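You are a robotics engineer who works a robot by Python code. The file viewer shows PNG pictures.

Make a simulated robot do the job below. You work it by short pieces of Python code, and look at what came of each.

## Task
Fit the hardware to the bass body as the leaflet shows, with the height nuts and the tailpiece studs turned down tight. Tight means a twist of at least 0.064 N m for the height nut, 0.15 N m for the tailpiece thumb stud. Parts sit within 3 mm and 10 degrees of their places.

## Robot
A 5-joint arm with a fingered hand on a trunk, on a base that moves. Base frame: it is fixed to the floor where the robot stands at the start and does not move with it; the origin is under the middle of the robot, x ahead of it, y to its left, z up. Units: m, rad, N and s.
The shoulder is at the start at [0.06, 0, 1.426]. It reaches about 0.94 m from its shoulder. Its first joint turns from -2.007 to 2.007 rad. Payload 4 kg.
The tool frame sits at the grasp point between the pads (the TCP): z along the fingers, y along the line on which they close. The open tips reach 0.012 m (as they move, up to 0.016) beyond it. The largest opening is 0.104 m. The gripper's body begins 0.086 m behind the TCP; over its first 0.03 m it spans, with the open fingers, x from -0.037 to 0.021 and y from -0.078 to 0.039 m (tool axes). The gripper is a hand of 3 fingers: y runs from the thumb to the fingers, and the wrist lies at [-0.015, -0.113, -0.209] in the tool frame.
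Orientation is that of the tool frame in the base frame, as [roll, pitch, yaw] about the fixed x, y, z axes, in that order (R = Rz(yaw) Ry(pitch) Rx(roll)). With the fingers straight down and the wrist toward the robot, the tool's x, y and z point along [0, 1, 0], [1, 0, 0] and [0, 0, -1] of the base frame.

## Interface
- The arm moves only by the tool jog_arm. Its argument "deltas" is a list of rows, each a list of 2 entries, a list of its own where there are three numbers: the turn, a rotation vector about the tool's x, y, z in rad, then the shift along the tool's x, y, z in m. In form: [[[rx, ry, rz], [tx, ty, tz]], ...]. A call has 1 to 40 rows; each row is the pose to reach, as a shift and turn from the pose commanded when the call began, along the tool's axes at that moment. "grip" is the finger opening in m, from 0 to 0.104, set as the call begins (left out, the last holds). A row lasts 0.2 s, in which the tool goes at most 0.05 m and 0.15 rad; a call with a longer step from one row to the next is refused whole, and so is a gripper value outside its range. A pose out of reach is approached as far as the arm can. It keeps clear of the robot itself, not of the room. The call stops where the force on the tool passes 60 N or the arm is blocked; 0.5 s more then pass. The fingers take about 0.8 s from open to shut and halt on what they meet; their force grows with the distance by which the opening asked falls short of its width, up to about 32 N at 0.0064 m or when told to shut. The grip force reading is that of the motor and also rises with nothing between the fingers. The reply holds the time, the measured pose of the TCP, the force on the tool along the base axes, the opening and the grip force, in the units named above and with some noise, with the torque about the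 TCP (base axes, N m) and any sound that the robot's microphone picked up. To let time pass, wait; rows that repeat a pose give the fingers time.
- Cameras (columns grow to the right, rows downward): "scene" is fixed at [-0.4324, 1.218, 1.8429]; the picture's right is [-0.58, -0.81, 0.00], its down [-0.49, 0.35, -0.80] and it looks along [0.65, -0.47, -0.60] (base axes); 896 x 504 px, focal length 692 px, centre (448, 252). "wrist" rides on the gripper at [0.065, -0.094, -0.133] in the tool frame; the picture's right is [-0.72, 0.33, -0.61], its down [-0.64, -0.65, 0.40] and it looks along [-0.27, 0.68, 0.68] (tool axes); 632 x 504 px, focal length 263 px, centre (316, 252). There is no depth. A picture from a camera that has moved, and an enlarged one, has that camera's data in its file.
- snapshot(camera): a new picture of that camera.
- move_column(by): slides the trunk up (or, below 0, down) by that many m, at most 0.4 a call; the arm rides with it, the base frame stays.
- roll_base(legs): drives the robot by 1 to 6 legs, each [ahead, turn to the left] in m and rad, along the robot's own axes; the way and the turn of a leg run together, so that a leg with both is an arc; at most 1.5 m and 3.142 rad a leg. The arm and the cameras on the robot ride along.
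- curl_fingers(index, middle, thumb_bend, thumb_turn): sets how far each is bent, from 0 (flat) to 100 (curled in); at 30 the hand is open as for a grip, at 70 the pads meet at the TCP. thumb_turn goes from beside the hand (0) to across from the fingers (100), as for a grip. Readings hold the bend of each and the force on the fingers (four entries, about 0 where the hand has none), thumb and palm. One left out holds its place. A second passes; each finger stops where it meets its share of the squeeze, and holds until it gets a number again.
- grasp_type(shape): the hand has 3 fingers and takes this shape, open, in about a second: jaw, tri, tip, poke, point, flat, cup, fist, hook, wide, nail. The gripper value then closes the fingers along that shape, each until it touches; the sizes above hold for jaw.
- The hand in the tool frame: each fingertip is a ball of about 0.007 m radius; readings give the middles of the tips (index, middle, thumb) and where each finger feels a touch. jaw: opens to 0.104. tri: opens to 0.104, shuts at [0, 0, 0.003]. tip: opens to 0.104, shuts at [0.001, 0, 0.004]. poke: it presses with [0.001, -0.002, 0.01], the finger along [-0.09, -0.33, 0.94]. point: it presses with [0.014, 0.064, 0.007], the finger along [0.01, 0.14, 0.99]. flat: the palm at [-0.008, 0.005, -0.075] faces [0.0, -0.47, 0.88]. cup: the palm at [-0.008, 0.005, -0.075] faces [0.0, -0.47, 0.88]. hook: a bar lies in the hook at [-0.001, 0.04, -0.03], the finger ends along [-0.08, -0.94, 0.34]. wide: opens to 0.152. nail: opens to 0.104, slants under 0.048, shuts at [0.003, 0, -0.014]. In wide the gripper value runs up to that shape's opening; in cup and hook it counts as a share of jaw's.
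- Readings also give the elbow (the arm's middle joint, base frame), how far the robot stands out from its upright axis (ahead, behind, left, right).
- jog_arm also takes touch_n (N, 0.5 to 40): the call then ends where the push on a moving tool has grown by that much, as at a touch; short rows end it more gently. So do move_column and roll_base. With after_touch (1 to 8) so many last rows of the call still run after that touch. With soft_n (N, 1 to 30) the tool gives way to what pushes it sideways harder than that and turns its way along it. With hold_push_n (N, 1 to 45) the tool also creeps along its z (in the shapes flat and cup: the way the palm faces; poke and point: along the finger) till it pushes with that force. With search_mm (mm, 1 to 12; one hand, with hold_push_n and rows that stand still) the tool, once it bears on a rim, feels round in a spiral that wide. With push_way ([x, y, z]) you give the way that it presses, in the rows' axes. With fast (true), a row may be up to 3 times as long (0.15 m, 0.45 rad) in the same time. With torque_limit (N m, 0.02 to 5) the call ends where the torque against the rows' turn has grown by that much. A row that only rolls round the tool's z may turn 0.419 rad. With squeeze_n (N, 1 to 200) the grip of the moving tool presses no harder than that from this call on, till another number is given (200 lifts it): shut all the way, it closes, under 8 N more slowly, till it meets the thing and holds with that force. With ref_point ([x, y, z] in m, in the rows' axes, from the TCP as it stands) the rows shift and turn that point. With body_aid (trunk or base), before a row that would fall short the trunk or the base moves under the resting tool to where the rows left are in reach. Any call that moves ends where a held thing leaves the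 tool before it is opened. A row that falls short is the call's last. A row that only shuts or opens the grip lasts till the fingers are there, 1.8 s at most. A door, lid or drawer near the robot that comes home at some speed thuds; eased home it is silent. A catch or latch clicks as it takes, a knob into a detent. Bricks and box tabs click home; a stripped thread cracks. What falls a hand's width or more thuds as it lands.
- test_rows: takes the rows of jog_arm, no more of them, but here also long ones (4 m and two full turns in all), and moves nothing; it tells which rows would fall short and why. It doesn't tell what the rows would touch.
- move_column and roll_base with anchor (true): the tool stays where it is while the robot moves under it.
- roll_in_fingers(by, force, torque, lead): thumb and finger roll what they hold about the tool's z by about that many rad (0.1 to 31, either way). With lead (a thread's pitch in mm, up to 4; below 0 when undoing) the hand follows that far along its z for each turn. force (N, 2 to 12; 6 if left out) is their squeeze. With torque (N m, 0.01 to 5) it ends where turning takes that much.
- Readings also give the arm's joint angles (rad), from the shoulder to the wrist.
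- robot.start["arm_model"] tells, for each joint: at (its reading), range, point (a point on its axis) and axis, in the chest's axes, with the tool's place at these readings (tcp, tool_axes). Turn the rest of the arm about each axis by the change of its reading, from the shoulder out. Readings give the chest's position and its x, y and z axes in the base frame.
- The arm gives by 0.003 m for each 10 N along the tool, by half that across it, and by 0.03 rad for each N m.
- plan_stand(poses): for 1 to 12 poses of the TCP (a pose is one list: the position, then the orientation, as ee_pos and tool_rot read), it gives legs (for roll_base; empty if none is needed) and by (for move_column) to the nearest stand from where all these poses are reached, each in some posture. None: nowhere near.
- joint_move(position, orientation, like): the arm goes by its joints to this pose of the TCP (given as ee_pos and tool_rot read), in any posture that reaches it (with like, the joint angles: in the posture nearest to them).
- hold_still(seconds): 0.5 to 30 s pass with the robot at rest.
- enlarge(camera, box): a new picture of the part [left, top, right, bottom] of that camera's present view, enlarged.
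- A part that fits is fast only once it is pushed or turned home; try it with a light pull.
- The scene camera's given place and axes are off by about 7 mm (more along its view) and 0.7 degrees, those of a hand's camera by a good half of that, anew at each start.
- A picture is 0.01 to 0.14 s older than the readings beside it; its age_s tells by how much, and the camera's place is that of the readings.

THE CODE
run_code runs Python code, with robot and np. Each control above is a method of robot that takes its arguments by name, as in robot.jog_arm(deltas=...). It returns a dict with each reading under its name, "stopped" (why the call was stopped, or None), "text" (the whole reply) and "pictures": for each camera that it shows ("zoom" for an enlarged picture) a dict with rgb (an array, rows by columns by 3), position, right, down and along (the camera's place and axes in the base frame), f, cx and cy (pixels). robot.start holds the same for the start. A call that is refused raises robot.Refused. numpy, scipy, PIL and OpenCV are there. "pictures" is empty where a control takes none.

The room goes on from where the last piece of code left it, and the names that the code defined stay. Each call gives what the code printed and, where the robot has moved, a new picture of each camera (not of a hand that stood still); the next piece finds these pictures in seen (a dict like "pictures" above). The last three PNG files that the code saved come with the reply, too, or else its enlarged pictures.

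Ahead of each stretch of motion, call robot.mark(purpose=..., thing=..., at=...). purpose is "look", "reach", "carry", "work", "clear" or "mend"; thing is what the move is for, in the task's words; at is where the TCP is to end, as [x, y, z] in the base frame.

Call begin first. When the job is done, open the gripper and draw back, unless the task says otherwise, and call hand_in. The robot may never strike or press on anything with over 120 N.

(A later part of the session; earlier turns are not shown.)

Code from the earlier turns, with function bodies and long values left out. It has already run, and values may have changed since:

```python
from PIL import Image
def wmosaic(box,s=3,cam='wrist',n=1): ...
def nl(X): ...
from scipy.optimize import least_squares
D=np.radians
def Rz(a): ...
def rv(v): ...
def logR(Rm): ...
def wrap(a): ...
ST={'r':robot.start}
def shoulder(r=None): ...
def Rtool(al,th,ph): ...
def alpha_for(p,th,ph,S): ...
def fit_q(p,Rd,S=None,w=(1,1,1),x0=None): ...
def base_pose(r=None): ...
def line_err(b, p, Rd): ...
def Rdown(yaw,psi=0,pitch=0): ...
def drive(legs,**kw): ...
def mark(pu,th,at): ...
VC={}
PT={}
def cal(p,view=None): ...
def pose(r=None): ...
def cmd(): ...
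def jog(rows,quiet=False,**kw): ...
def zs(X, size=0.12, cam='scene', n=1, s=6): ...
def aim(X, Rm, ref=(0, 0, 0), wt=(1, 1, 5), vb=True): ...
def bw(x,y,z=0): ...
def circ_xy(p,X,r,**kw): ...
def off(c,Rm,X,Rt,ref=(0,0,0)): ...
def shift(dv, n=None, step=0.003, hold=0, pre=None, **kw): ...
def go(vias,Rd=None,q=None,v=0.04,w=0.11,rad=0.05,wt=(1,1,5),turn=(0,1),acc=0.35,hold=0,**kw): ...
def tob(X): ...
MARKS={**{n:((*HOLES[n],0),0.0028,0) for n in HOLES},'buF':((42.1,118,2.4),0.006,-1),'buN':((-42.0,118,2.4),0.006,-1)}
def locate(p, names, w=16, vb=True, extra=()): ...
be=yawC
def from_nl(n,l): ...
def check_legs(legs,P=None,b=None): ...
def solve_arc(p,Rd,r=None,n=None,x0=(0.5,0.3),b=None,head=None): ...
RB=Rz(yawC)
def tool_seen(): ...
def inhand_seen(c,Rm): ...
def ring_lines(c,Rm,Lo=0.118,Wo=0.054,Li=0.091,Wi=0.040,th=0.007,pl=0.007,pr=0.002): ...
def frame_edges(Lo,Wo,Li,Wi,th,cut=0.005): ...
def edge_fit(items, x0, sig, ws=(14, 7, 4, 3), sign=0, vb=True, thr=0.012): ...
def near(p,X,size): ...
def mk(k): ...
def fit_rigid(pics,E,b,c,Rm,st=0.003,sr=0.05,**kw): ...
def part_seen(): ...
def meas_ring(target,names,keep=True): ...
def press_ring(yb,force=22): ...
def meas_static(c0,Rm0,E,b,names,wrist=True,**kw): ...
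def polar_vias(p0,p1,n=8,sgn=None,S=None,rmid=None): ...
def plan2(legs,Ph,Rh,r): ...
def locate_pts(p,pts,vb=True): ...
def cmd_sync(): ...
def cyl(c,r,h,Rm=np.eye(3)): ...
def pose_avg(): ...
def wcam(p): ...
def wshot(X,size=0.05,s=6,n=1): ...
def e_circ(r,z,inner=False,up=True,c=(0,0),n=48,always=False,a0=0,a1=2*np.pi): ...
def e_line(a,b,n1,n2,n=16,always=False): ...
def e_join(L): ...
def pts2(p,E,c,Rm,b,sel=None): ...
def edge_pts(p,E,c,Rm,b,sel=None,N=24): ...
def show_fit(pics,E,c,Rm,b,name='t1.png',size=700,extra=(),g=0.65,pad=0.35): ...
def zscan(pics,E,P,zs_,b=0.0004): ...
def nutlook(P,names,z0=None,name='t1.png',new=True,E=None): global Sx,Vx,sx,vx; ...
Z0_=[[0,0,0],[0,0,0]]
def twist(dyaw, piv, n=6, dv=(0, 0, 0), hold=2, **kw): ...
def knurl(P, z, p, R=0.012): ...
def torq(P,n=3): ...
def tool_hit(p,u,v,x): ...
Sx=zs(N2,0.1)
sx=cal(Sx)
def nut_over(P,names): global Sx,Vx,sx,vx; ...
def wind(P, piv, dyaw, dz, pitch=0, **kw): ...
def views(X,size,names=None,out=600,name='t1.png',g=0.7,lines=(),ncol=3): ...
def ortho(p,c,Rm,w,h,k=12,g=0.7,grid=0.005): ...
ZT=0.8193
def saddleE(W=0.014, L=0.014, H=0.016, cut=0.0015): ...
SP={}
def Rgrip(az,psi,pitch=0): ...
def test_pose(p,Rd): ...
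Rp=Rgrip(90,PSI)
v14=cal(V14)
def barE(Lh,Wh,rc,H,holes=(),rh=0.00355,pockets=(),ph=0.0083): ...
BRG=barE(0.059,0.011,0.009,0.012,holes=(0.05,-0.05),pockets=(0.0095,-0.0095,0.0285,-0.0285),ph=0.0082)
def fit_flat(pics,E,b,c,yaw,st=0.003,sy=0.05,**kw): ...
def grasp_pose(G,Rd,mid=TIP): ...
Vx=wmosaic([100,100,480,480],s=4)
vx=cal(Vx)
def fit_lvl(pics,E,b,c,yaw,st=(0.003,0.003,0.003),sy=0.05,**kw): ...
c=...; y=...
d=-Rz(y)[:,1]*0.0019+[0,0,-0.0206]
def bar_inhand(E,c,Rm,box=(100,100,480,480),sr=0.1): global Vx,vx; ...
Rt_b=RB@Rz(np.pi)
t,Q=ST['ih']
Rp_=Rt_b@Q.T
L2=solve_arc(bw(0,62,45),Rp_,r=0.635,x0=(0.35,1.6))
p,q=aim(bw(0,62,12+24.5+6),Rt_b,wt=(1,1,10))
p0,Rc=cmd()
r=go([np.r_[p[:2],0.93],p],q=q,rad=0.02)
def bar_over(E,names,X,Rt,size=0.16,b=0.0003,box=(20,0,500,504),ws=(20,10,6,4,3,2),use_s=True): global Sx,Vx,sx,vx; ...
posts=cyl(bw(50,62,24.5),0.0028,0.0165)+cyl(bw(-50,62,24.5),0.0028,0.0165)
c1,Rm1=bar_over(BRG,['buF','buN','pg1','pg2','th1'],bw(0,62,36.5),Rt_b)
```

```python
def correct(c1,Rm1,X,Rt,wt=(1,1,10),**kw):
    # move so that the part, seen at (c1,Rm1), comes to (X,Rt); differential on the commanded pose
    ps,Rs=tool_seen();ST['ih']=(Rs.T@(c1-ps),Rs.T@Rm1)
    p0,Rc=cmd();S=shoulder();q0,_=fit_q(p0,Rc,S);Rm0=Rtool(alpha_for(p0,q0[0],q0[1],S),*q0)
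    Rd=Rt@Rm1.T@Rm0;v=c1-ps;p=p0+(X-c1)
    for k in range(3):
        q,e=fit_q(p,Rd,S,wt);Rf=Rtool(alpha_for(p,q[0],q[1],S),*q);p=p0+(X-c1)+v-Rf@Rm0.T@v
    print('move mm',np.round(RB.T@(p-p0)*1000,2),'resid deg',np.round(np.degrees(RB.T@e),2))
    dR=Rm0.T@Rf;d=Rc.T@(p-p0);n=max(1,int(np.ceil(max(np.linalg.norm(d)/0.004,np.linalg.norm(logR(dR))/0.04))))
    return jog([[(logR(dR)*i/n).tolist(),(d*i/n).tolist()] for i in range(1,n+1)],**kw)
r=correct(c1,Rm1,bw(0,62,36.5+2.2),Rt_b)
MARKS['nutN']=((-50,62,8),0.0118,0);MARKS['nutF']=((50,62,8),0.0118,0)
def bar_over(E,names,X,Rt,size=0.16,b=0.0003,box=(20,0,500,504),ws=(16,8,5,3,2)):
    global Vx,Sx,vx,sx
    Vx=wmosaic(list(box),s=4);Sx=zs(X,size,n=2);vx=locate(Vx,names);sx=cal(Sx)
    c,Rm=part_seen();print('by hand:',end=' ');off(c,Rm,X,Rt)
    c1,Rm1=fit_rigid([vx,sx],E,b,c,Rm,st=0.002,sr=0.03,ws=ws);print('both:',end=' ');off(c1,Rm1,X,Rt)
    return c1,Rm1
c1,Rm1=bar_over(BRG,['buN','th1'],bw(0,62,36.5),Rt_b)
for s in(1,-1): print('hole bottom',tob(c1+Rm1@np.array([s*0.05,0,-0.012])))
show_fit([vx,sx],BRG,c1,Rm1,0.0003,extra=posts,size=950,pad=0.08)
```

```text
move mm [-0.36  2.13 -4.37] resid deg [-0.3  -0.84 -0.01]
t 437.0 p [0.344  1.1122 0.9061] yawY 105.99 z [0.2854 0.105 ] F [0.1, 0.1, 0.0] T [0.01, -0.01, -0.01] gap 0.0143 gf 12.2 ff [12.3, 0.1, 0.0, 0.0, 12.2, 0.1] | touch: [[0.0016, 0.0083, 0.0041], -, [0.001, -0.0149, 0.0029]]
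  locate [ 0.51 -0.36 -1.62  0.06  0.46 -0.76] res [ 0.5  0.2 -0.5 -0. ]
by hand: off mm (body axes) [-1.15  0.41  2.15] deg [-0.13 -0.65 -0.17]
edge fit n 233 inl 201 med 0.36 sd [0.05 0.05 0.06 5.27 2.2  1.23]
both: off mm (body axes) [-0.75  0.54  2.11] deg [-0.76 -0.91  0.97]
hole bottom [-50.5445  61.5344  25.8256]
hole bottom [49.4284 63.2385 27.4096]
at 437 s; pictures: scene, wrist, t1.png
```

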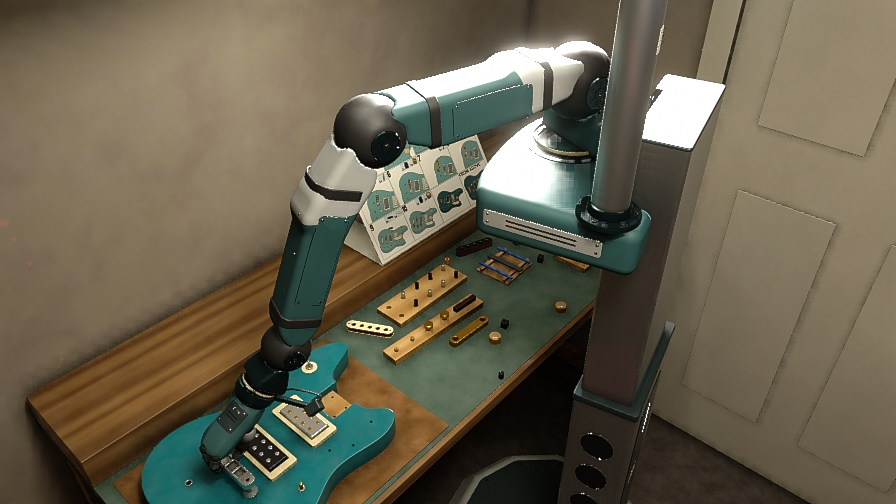

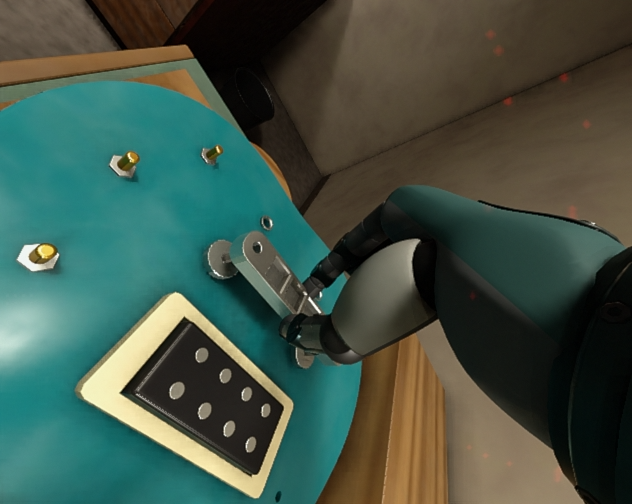

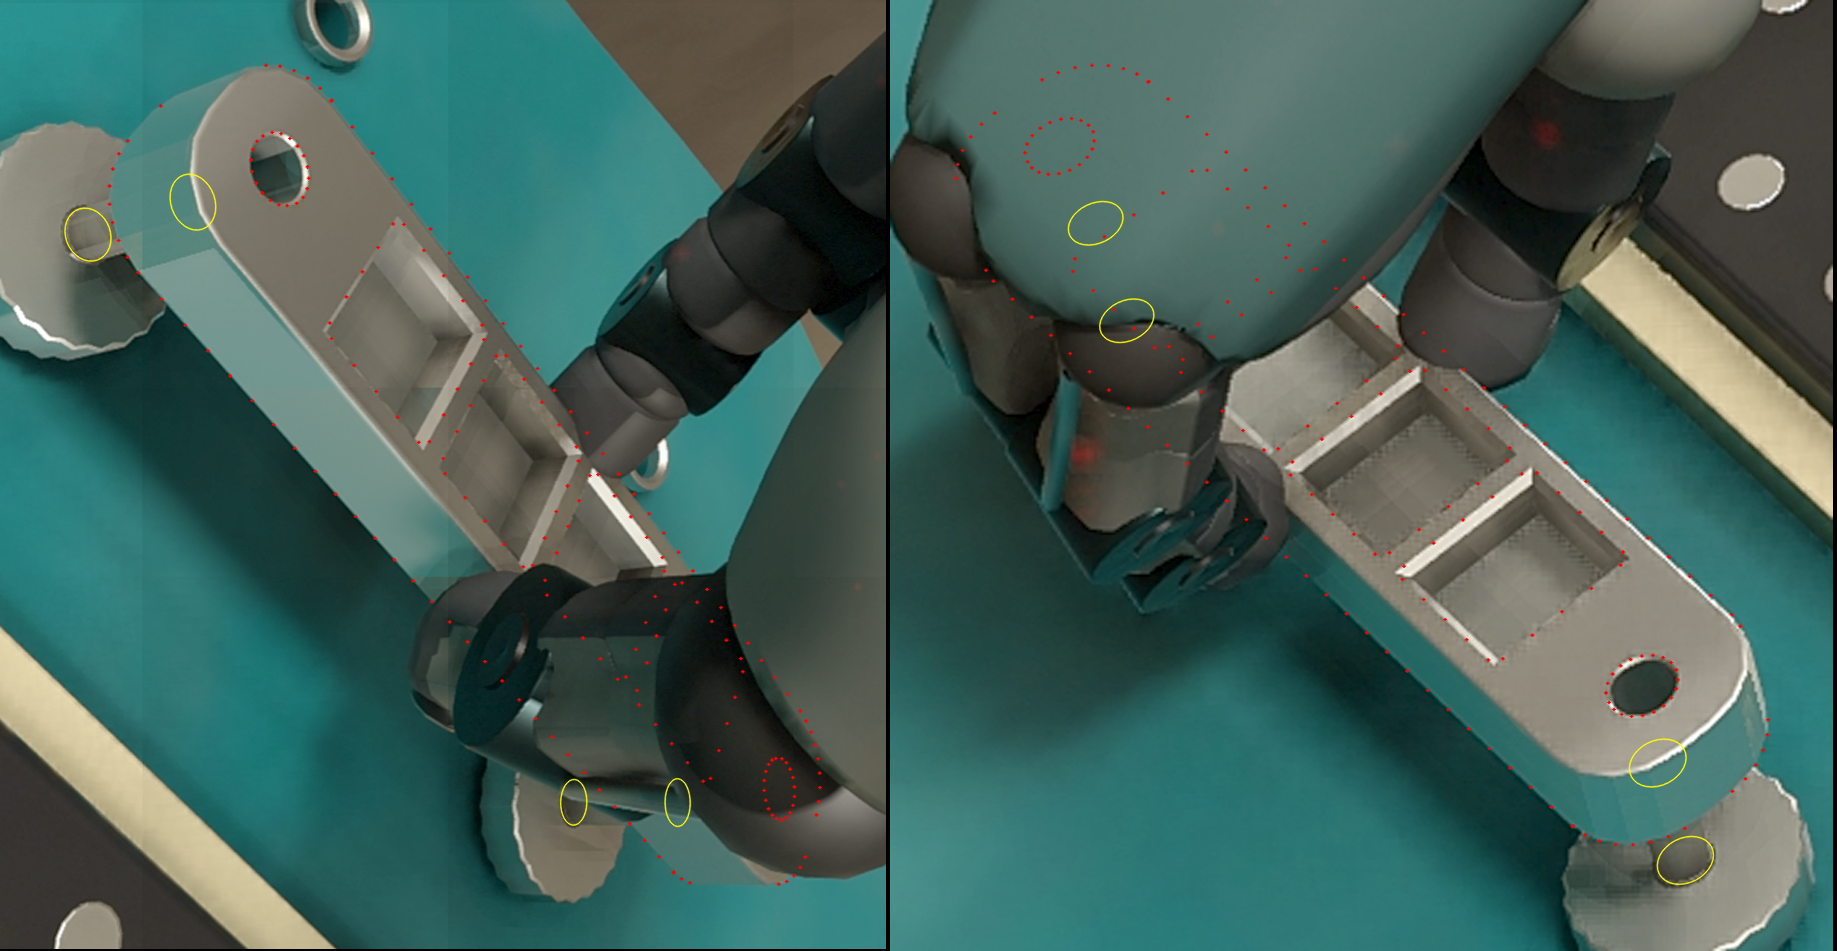

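```python
Sp=cal(zs(bw(0,-44,14),0.24,n=2))
dots=[]
for cy,nm in((0,'dB'),(-88,'dN')):
    P=[];Qn=[]
    for i,x in enumerate((-28.5,-9.5,9.5,28.5)):
        for j,y_ in enumerate((-9,9)):
            o=circ_xy(Sp,bw(x,cy+y_,14),0.003,sign=-1 if nm=='dB' else 0,w=6)
            if o is not None and o[2]>(0.4 if nm=='dB' else 0.25): P.append((x,y_));Qn.append(tob(o[0])[:2]-[0,cy]);print(nm,x,y_,np.round(Qn[-1],2),round(o[1]*1000,2),round(o[2],2))
    P=np.array(P,float);Qn=np.array(Qn)
    s=least_squares(lambda x:((P*[1,x[3]])@Rz(x[2])[:2,:2].T+x[:2]-Qn).ravel(),[0,0,0,1.0],loss='cauchy',f_scale=0.2);print(s.x,np.abs(s.fun).max())
    for i,x in enumerate((-28.5,-9.5,9.5,28.5)):
        for j,y_ in enumerate((-9,9)):
            w=Rz(s.x[2])[:2,:2]@[x,y_*s.x[3]]+s.x[:2];MARKS[f'{nm}{i}{j}']=((w[0],w[1]+cy,14),0.003,-1 if nm=='dB' else 0)
DB=[k for k in MARKS if k.startswith('dB')];DN=[k for k in MARKS if k.startswith('dN')]
vx=locate(Vx,['buN','th1','nutN']+DB)
for pics in([vx,sx],[sx],[vx]):
    c2,Rm2=fit_rigid(pics,BRG,0.0003,c1,Rm1,st=0.002 if len(pics)>1 else 0.0005,sr=0.03 if len(pics)>1 else 0.01,ws=(6,4,3,2));off(c2,Rm2,bw(0,62,36.5),Rt_b)
    for s in(1,-1): print('   hole bottom',tob(c2+Rm2@np.array([s*0.05,0,-0.012])))
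```

```text
dB -28.5 -9 [-27.91  -8.93] 3.33 0.62
dB -28.5 9 [-27.85   9.02] 3.33 0.62
dB -9.5 -9 [-8.96 -8.98] 3.33 0.62
dB -9.5 9 [-8.84  9.02] 3.33 0.61
dB 9.5 -9 [10.05 -8.98] 3.33 0.63
dB 9.5 9 [10.12  8.98] 3.33 0.63
dB 28.5 -9 [28.85 -9.17] 3.33 0.5
[ 0.5858 -0.0203 -0.0036  0.9993] 0.20546803808567304
dN -28.5 -9 [-28.54  -9.16] 3.27 0.36
dN -28.5 9 [-28.47   8.79] 3.27 0.35
dN -9.5 -9 [-10.71  -8.19] 2.67 0.27
dN -9.5 9 [-9.46  8.79] 3.27 0.36
dN 9.5 -9 [ 9.72 -8.42] 2.67 0.32
dN 9.5 9 [9.56 8.68] 3.3 0.36
dN 28.5 9 [28.64  8.61] 3.3 0.35
[ 0.0419  0.1857 -0.0032  0.9477] 1.222333068649112
  locate [ 0.39 -0.21 -1.65  0.12  0.6  -2.03] res [ 0.1  0.1  0.1 -0.1  0.8 -0.3  0.2 -0.2  0.3  0.2  0.1 -0.3  0.   0.1 -0.2 -0.  -0.3  0.2 -0.6  0.1 -0.5  0.4]
edge fit n 234 inl 198 med 0.36 sd [0.05 0.05 0.05 5.51 2.25 1.13]
off mm (body axes) [-0.77  0.56  2.14] deg [-0.86 -0.87  0.94]
   hole bottom [-50.5762  61.5501  25.8907]
   hole bottom [49.3987 63.2063 27.4043]
edge fit n 105 inl 100 med 0.19 sd [0.34 0.08 0.41 6.67 4.88 2.11]
off mm (body axes) [-0.7   0.47  2.04] deg [-0.67 -0.74  0.85]
   hole bottom [-50.5325  61.5884  25.9075]
   hole bottom [49.4483 63.0815 27.184 ]
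edge fit n 129 inl 112 med 0.43 sd [0.09 0.16 0.17 5.53 3.58 2.75]
off mm (body axes) [-0.48  0.89  1.73] deg [-0.62 -1.2   0.68]
   hole bottom [-50.2171  62.1622  25.1938]
   hole bottom [49.7538 63.3688 27.281 ]
at 437 s; pictures: 1681_zoom.png, 1682_zoom.png, 1683_zoom.png
```

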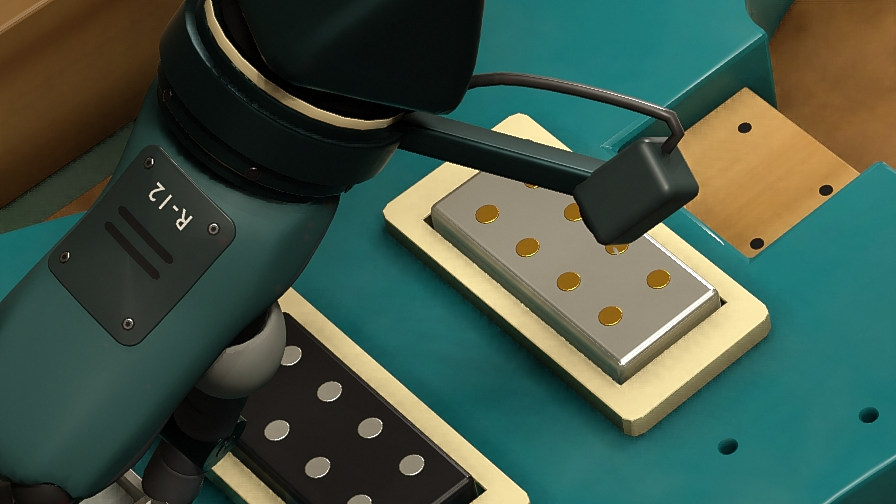

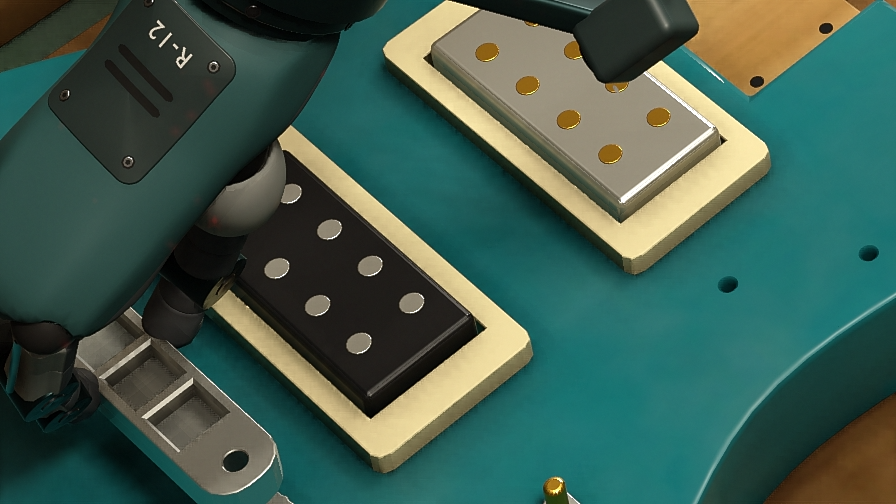

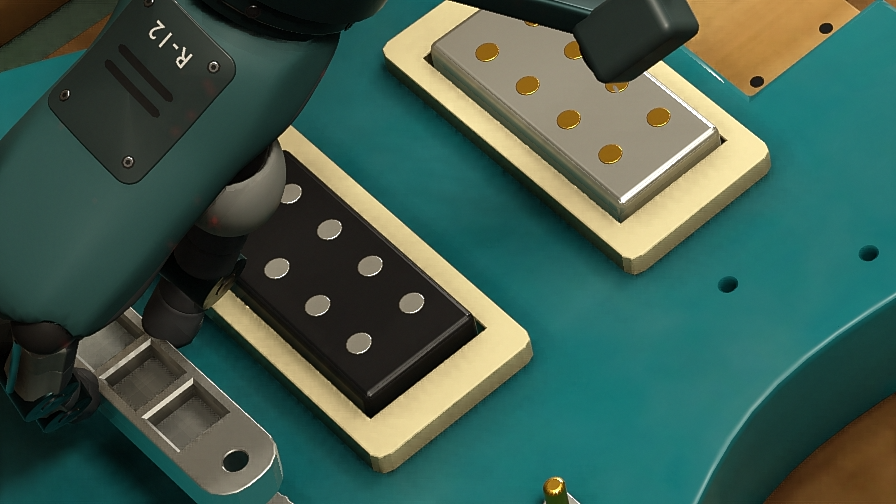

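```python
for k in DB: MARKS[k]=(MARKS[k][0],0.0033,-1)
for i,x in enumerate((-28.5,-9.5,9.5,28.5)):
    for j,y_ in enumerate((-9,9)): MARKS[f'dN{i}{j}']=((x+0.04+0.003*y_,-88+y_-0.27-0.003*x,14),0.0033,0)
c2=bw(-0.65,62.5,38.55);Rm2=RB@rv(np.radians([-0.7,-0.85,0.85]))@RB.T@Rt_b
r=correct(c2,Rm2,bw(0,62,37.5),Rt_b)
r=shift([0,0,-0.020],step=0.002,touch_n=3.0)
c1,Rm1=bar_over(BRG,['buN','th1']+DB,bw(0,62,20),Rt_b)
show_fit([vx,sx],BRG,c1,Rm1,0.0003,extra=posts,size=950,pad=0.08)
```

```text
move mm [ 0.71 -0.52 -1.03] resid deg [-0.13 -0.36 -0.  ]
t 437.5 p [0.3441 1.1126 0.9047] yawY 105.47 z [0.2809 0.1076] F [0.3, -0.8, -0.8] T [-0.01, 0.0, 0.02] gap 0.0143 gf 11.4 ff [12.3, 0.0, 0.1, 0.1, 12.2, 0.0] | touch: [[0.0014, 0.0082, 0.0039], -, [0.001, -0.0145, 0.0027]]
t 440.3 p [0.344  1.1109 0.8855] yawY 105.47 z [0.2809 0.1076] F [-0.3, -0.1, 0.0] T [0.03, -0.03, -0.02] gap 0.0136 gf 12.3 ff [10.6, 0.0, 0.0, 0.1, 11.0, 0.0] STOPPED: stopped in row 10: the force on the tool changed by as much as was asked; the commanded pose now lies on the row's line, as far along as the tool got | touch: [[0.001, 0.0084, 0.0045], -, [0.0011, -0.0138, 0.0021]] / stopped in row 10: the force on the tool changed by as much as was asked; the commanded pose now lies on the row's line, as far along as the tool got
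  miss th1
  locate [-0.64  0.02 -1.12 -0.24  0.11 -0.05] res [-0.2  0.  -0.  -0.2  0.1 -0.1  0.  -0.  -0.1 -0.   0.  -0.1 -0.1  0.2  0.   0.  -0.   0.2]
by hand: off mm (body axes) [-0.44  0.15 -0.51] deg [-0.3  -0.46  0.31]
edge fit n 226 inl 200 med 0.31 sd [0.04 0.05 0.05 4.81 1.92 1.17]
both: off mm (body axes) [-0.3   0.21 -0.06] deg [-1.05 -0.12  0.23]
at 440 s; pictures: scene, wrist, t1.png
```

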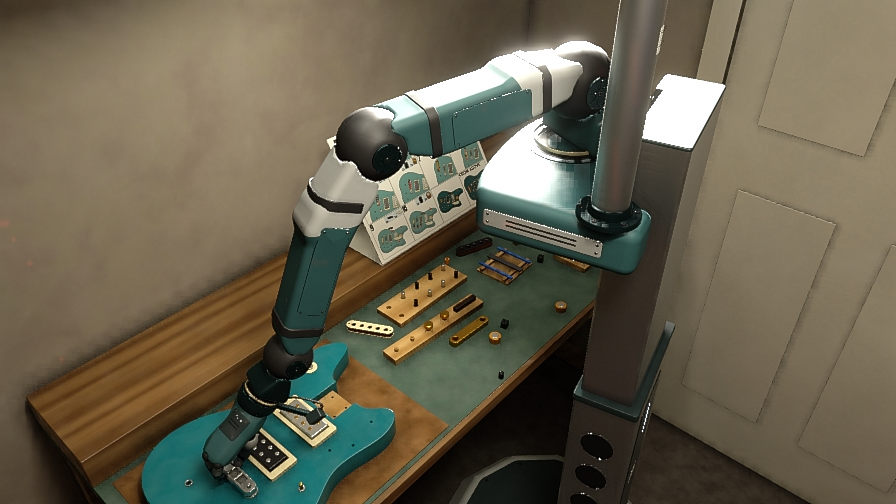

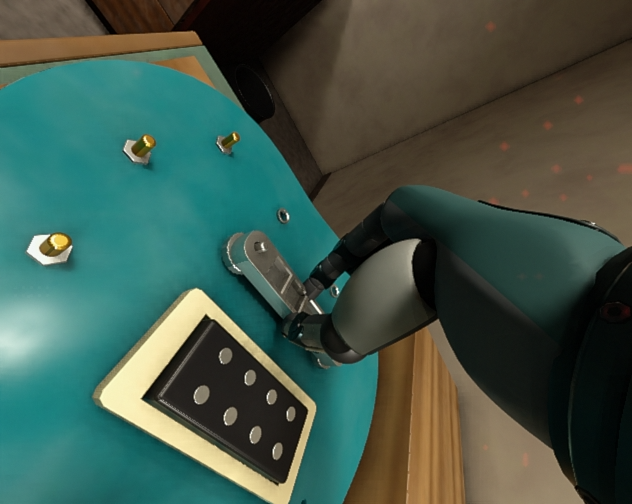

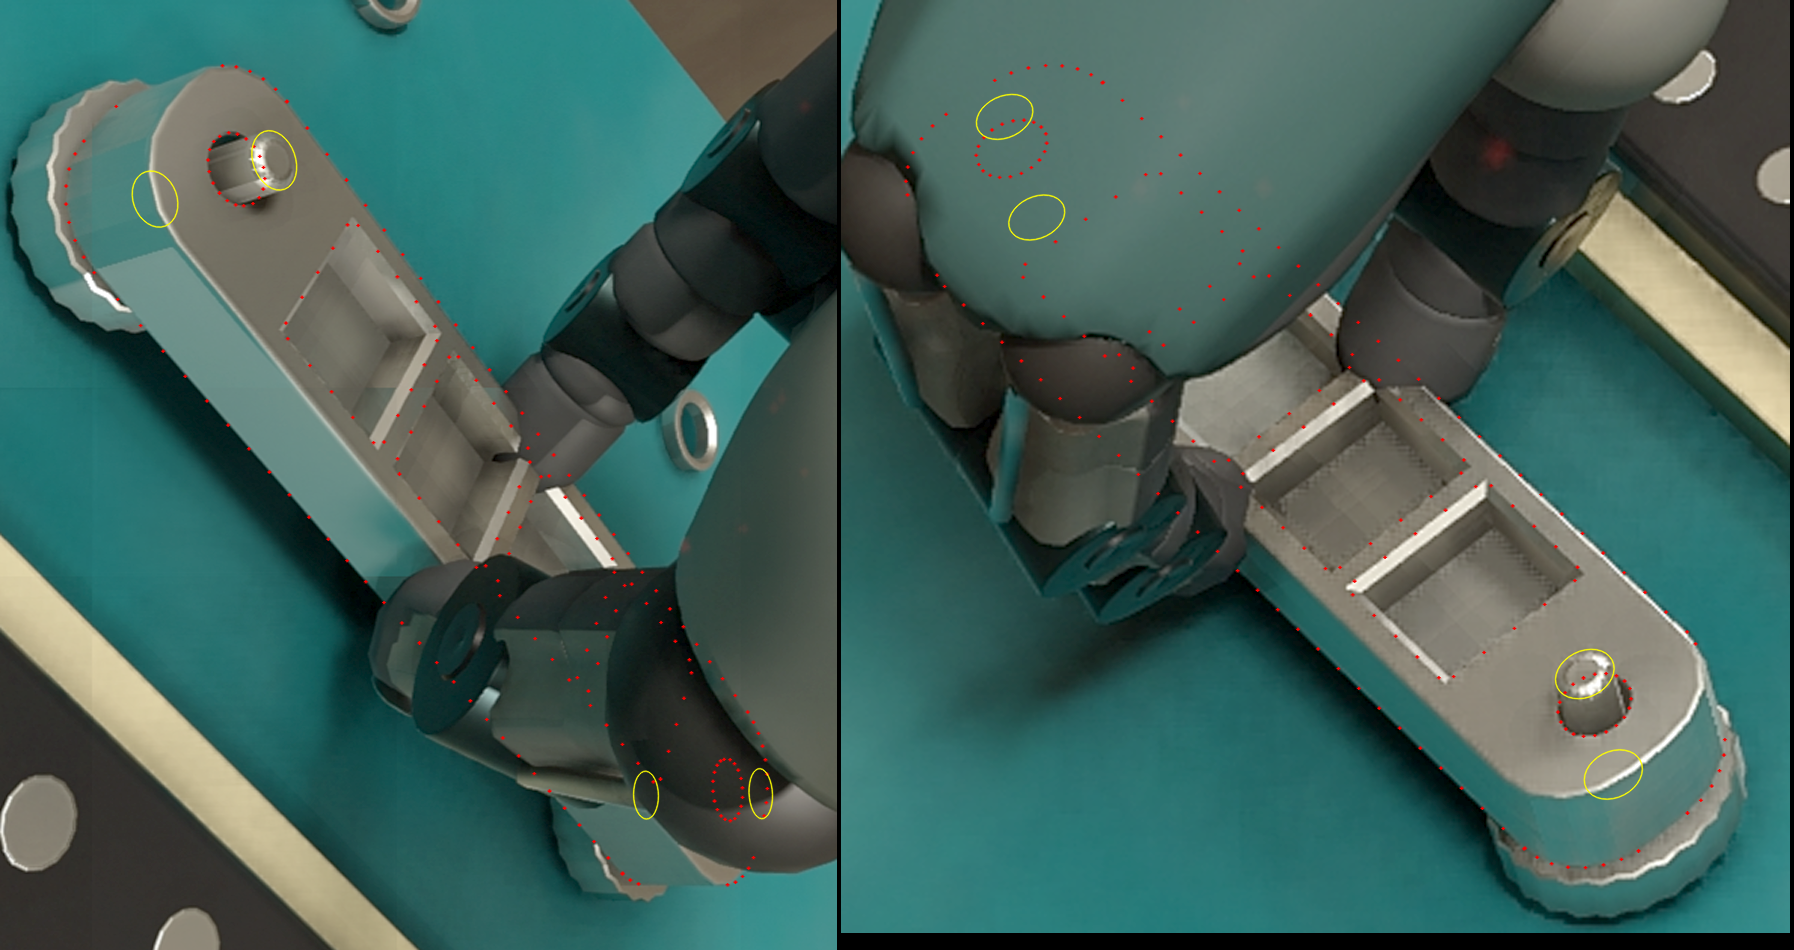

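```python
mark('clear','bridge',bw(0,62,75))
r=jog([Z0_]*1,grip=0.032,squeeze_n=200)
def polar(az,rr,z,S=None):
    S=shoulder() if S is None else S;return np.array([S[0]+rr*np.cos(be+D(az)),S[1]+rr*np.sin(be+D(az)),z])
SP['g2']=(np.r_[SP['g2'][0][:2],ZT+0.015],SP['g2'][1]);SP['b1']=(np.r_[SP['b1'][0][:2],ZT+0.017],SP['b1'][1]);SP['b2']=(np.r_[SP['b2'][0][:2],ZT+0.017],SP['b2'][1])
Cb,yg=SP['b1'];psi1=7.6
Rh=Rdown(yg+np.pi/2,D(psi1));Ph=Cb+[0,0,0.03]
mark('reach','black saddle',Cb)
p0,Rc=cmd();mid=polar(45,0.42,0.95);print(nl(mid))
qh,_=fit_q(polar(21.8,0.42,0.9),Rh,shoulder());print(np.degrees(qh))
r=go([p0+[0,0,0.05],mid],q=qh,rad=0.035,turn=(0.15,1))
Sb_=cal(zs(bw(0,62,20),0.17,n=3))
cB,yB=fit_flat([Sb_],BRG,0.0003,bw(0,62,20),be+np.pi,st=0.001,sy=0.01,ws=(6,4,3,2));print(tob(cB),np.degrees(wrap(yB-np.pi-np.arctan2(RB[1,0],RB[0,0]))))
show_fit([Sb_],BRG,cB,Rz(yB),0.0003,size=900,pad=0.1)
L=solve_arc(Ph,Rh,r=0.43,x0=(-0.35,1.1));check_legs(L,pose()[0])
```

```text
t 441.6 p [0.3439 1.1111 0.8853] yawY 105.47 z [0.2809 0.1076] F [-0.5, 1.3, -1.1] T [0.03, -0.03, -0.01] gap 0.0351 gf 0.1 ff [0.0, 0.0, 0.1, 0.0, 0.0, 0.0] | mean force: [-0.08, -0.17, 0.29]
[0.687  0.6977]
[-0.6277 10.1762]
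t 444.6 p [0.4982 0.8434 0.9495] yawY 47.69 z [-0.0755  0.0802] F [0.0, 0.3, 0.1] T [0.01, -0.01, -0.01] gap 0.0347 gf 0.1 ff [0.1, 0.1, 0.1, 0.0, 0.1, 0.0] | 
edge fit n 187 inl 167 med 0.27 sd [0.05 0.03 1.01]
[-0.1881 62.4455 20.    ] -0.0023245380281804655
legs [[-0.356, 1.335]] [-0. -0.]
base nl [0.1255 0.1285] head 89.7 r 0.43 q1 -64.9
  clear {'legL': 0.425, 'legR': 0.162, 'wall': 0.168, 'edge': 0.104, 'stool': 0.674}
  hand nl [[0.69, 0.7], [0.48, 0.76], [0.27, 0.76], [0.07, 0.68], [-0.09, 0.55]]
at 445 s; pictures: scene, wrist, t1.png
```

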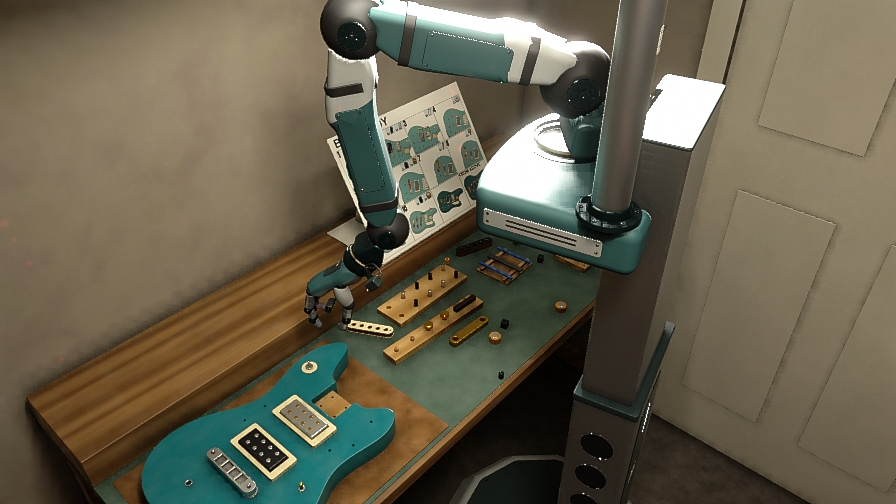

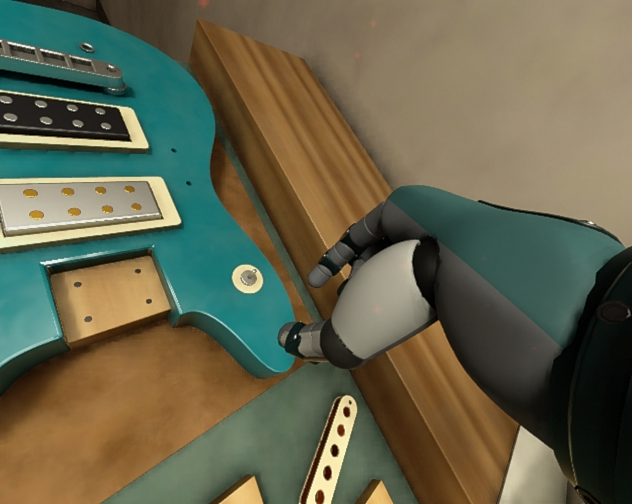

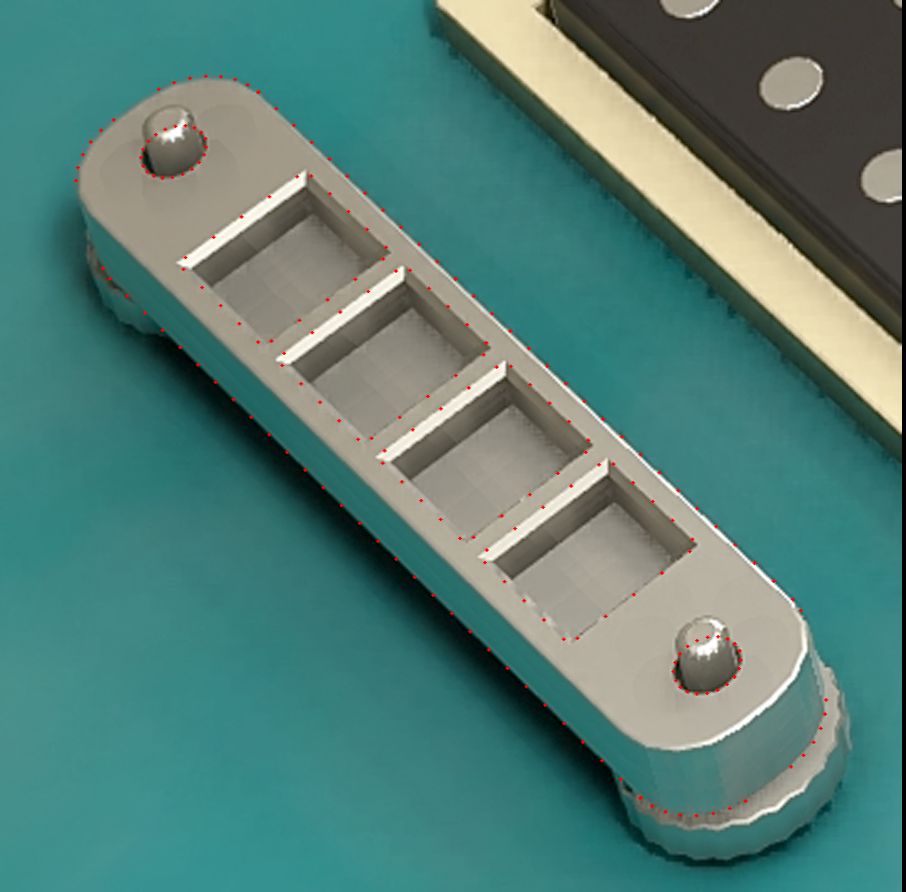

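```python
SADK=saddleE(0.0138,0.0138,0.017);SADG=saddleE(0.0138,0.0138,0.015)
TIP=np.array([0.0004,-0.0015,0.0037])
r=drive(L);print(line_err(base_pose(),Ph,Rh))
def to_hover(G,Rh,h=0.022,zc=0.93,grip=0.03,rmid=None,n=4):
    p,q=grasp_pose(G,Rh);p0,Rc=cmd()
    top=np.r_[p[:2],max(zc-0.03,p[2]+h+0.02)]
    V=list(polar_vias(p0,top,n,rmid=rmid)) if np.linalg.norm((p0-top)[:2])>0.15 else [top]
    return go(V+[p+[0,0,h]],q=q,grip=grip,rad=0.025,turn=(0,0.8))
r=to_hover(Cb-[0,0,0.003],Rh);print(r['fingertips'])
def look_saddle(E,C,yg,box=(180,160,440,420)):
    global Vx,vx
    Vx=wmosaic(list(box),s=5);vx=cal(Vx);VC['now']=np.zeros(6)
    c,y=fit_lvl([vx],E,0.0005,C,yg-np.pi/2,st=(0.003,0.003,0.001),sy=0.05,ws=(24,12,7,4,3,2))
    pp,RR=pose();print('seen - known',np.round((c-C)*1000,2),'yaw',round(np.degrees(y+np.pi/2-yg),2),'in tool',np.round(RR.T@(c-pp)*1000,2),'tool yaw - groove',round(np.degrees(wrap(np.arctan2(RR[1,1],RR[0,1])-y-np.pi/2)),2))
    show_fit([vx],E,c,Rz(y),0.0005,size=800,pad=1.0);return c,y+np.pi/2
c,y=look_saddle(SADK,Cb,yg)
```

```text
t 448.8 p [-0.2267  0.5006  0.9498] yawY 126.50 z [-0.0861 -0.0581] F [-0.2, 0.4, 0.9] T [0.03, -0.01, 0.01] gap 0.0347 gf 0.1 ff [0.0, 0.0, 0.0, 0.1, 0.0, 0.1] | cut short: leg 1
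  base [0.0981 0.1578 1.8393] [0.1332 0.1295] 91.45255985017236
0.001183255014245932
resid deg [0.04 0.03 0.  ]
t 453.4 p [0.4129 0.4813 0.8583] yawY 25.85 z [-0.056   0.1169] F [-0.2, 0.0, -0.6] T [-0.01, 0.0, 0.01] gap 0.0273 gf 0.1 ff [0.0, 0.1, 0.0, 0.1, 0.1, 0.0] | 
[[0.0002, 0.0224, 0.004], [-0.0092, -0.0038, -0.047], [0.0, -0.0224, 0.0028]]
edge fit n 44 inl 43 med 0.1 sd [0.32 0.04 0.52 8.2 ]
seen - known [ 1.04 -1.34 -1.17] yaw 0.55 in tool [-2.2   1.15 25.03] tool yaw - groove 89.48
at 453 s; pictures: scene, wrist, t1.png
```

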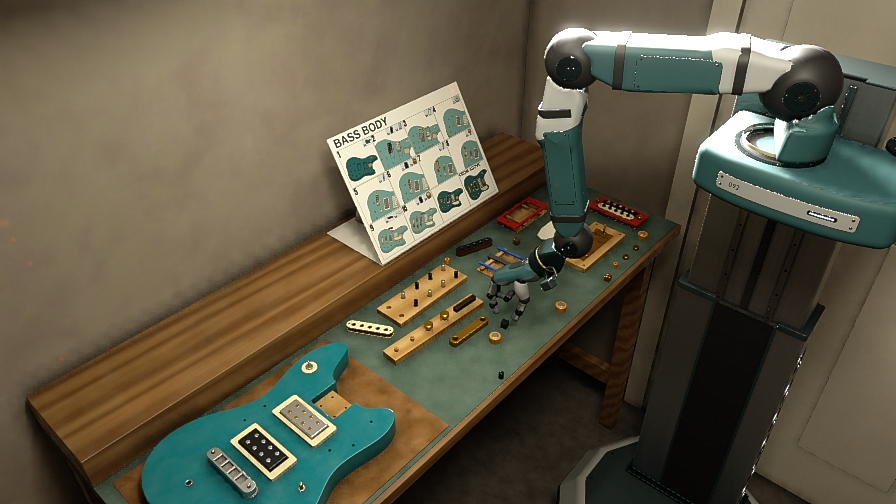

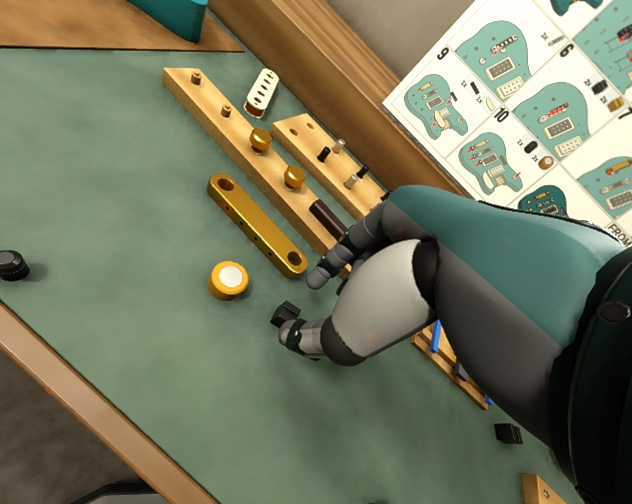

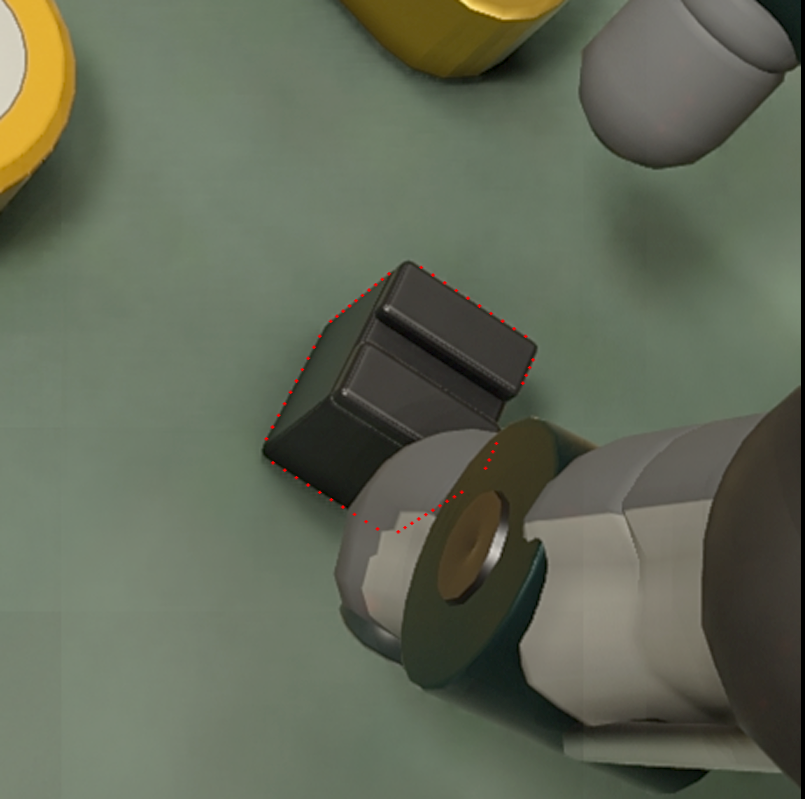

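```python
TIP=np.array([0.0003,-0.0007,0.0037])
def descend_on(c,depth=0.003,mid=None):
    pp,RR=pose();d=c-[0,0,depth]-(pp+RR@(TIP if mid is None else mid));p0,Rc=cmd();print('descend',np.round(d*1000,2))
    return go([p0+[d[0],d[1],d[2]*0.4],p0+d],v=0.012,rad=0.005)
def blend(c,C,k=0.5):
    # slide the seen point along the view ray part of the way to the known height
    o=np.array(vx['position']);z=c[2]+(C[2]-c[2])*k;return o+(c-o)*(z-o[2])/(c[2]-o[2])
cc=blend(c,Cb);r=descend_on(cc)
r=jog([Z0_]*4,grip=0.0,squeeze_n=8);print(r['fingertips'])
mark('carry','black saddle',bw(-9.5,62,32))
r=shift([0,0,0.022],n=3)
def saddle_inhand(E,c,yg):
    global Vx,vx
    Vx=wmosaic([230,230,400,400],s=5,n=2);vx=cal(Vx);VC['now']=np.zeros(6)
    c,Rm=fit_rigid([vx],E,0.0005,c,Rz(yg-np.pi/2),st=0.001,sr=0.06,ws=(24,12,7,4,3,2));inhand_seen(c,Rm);print('tilt deg',np.degrees(Rm[2,:2]))
    show_fit([vx],E,c,Rm,0.0005,size=800,pad=0.8);return c,Rm
c1,Rm1=saddle_inhand(SADK,cc+[0,0,0.022],y)
```

```text
descend [  1.15   1.04 -23.89]
t 454.4 p [0.4164 0.4828 0.8368] yawY 25.85 z [-0.0569  0.1187] F [-0.1, 0.2, -0.4] T [0.01, -0.02, 0.0] gap 0.0273 gf 0.0 ff [0.0, 0.0, 0.0, 0.1, 0.0, 0.0] | 
t 456.5 p [0.4162 0.4826 0.837 ] yawY 25.85 z [-0.0569  0.1187] F [0.1, -0.3, -0.8] T [-0.02, -0.01, -0.01] gap 0.0107 gf 7.8 ff [7.5, 0.1, 0.0, 0.0, 7.5, 0.1] | mean force: [-0.12, -0.05, 0.06] / touch: [[0.0011, 0.0055, 0.0041], -, [0.0, -0.0076, 0.002]]
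[[0.0011, 0.0102, 0.0048], [-0.0083, -0.003, -0.0573], [-0.0003, -0.0136, 0.002]]
t 457.5 p [0.414  0.4824 0.8575] yawY 25.85 z [-0.0569  0.1187] F [-0.3, 0.7, 0.3] T [0.02, 0.0, -0.02] gap 0.0107 gf 8.0 ff [7.5, 0.0, 0.1, 0.0, 7.5, 0.0] | touch: [[0.0008, 0.0061, 0.004], -, [0.0004, -0.0081, 0.0034]]
edge fit n 35 inl 33 med 0.11 sd [ 0.73  0.1   0.83  9.16 19.38 10.57]
in hand (seen) mm [0.07 0.36 0.68] [-11.04  -1.26 177.4 ] lag mm [-0.98 -1.23  1.24]
tilt deg [ 0.6297 -0.4055]
at 458 s; pictures: scene, wrist, t1.png
```

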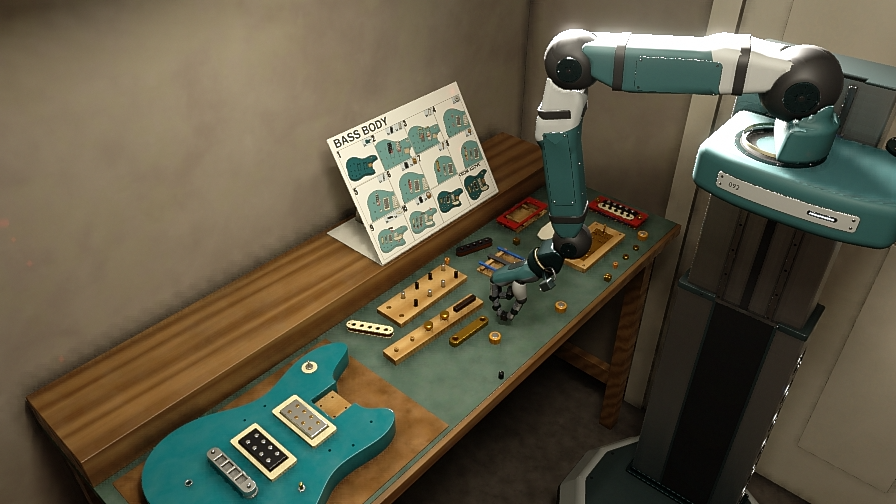

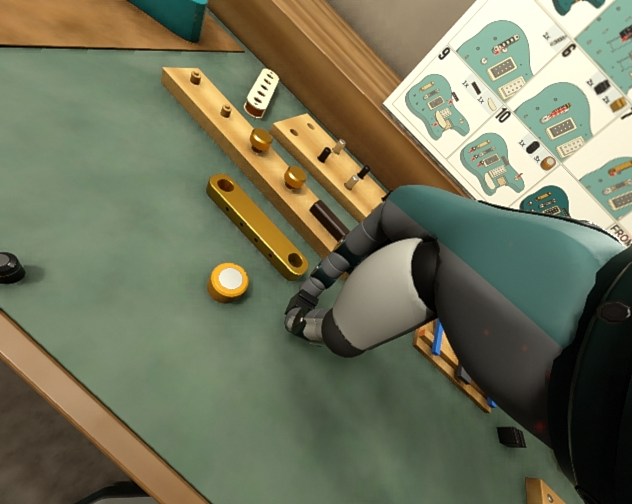

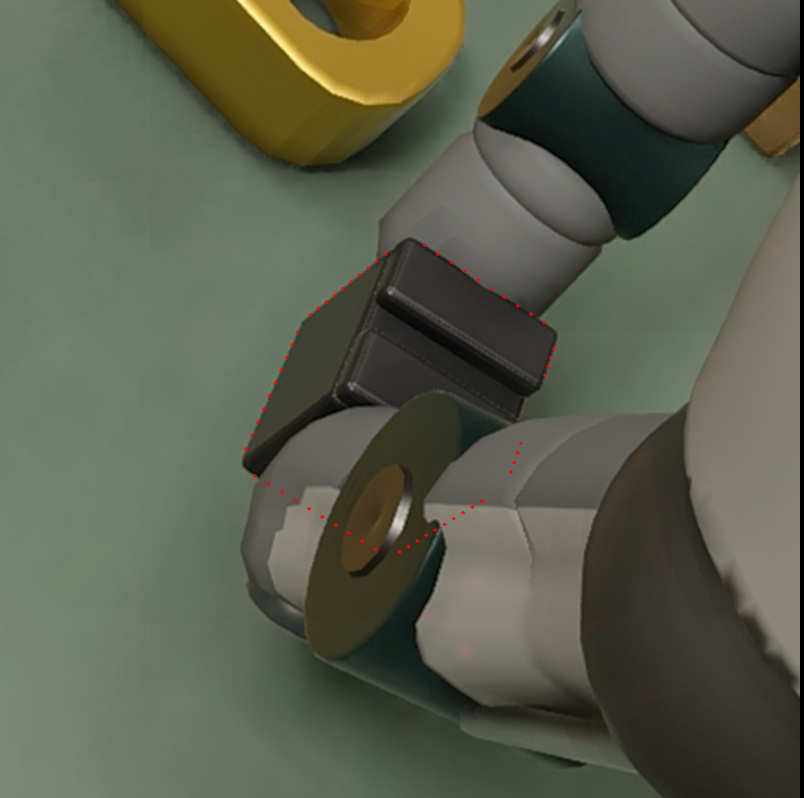

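```python
Sq=cal(zs(np.r_[from_nl(0.55,0.43)[:2],0.83],0.26,n=2));Wq=wmosaic([0,40,460,460],s=4)
tl0=PT['tlR'];u=np.array([np.cos(be+np.pi/2),np.sin(be+np.pi/2),0])
for dz in (0,):
    Image.fromarray(np.vstack([ortho(p_,tl0+u*0.042,Rz(be+np.pi/2),0.13,0.04,k=14) for p_ in(Sq,v14,cal(Wq))])).save('t1.png')
```

```text
at 458 s; pictures: t1.png
```

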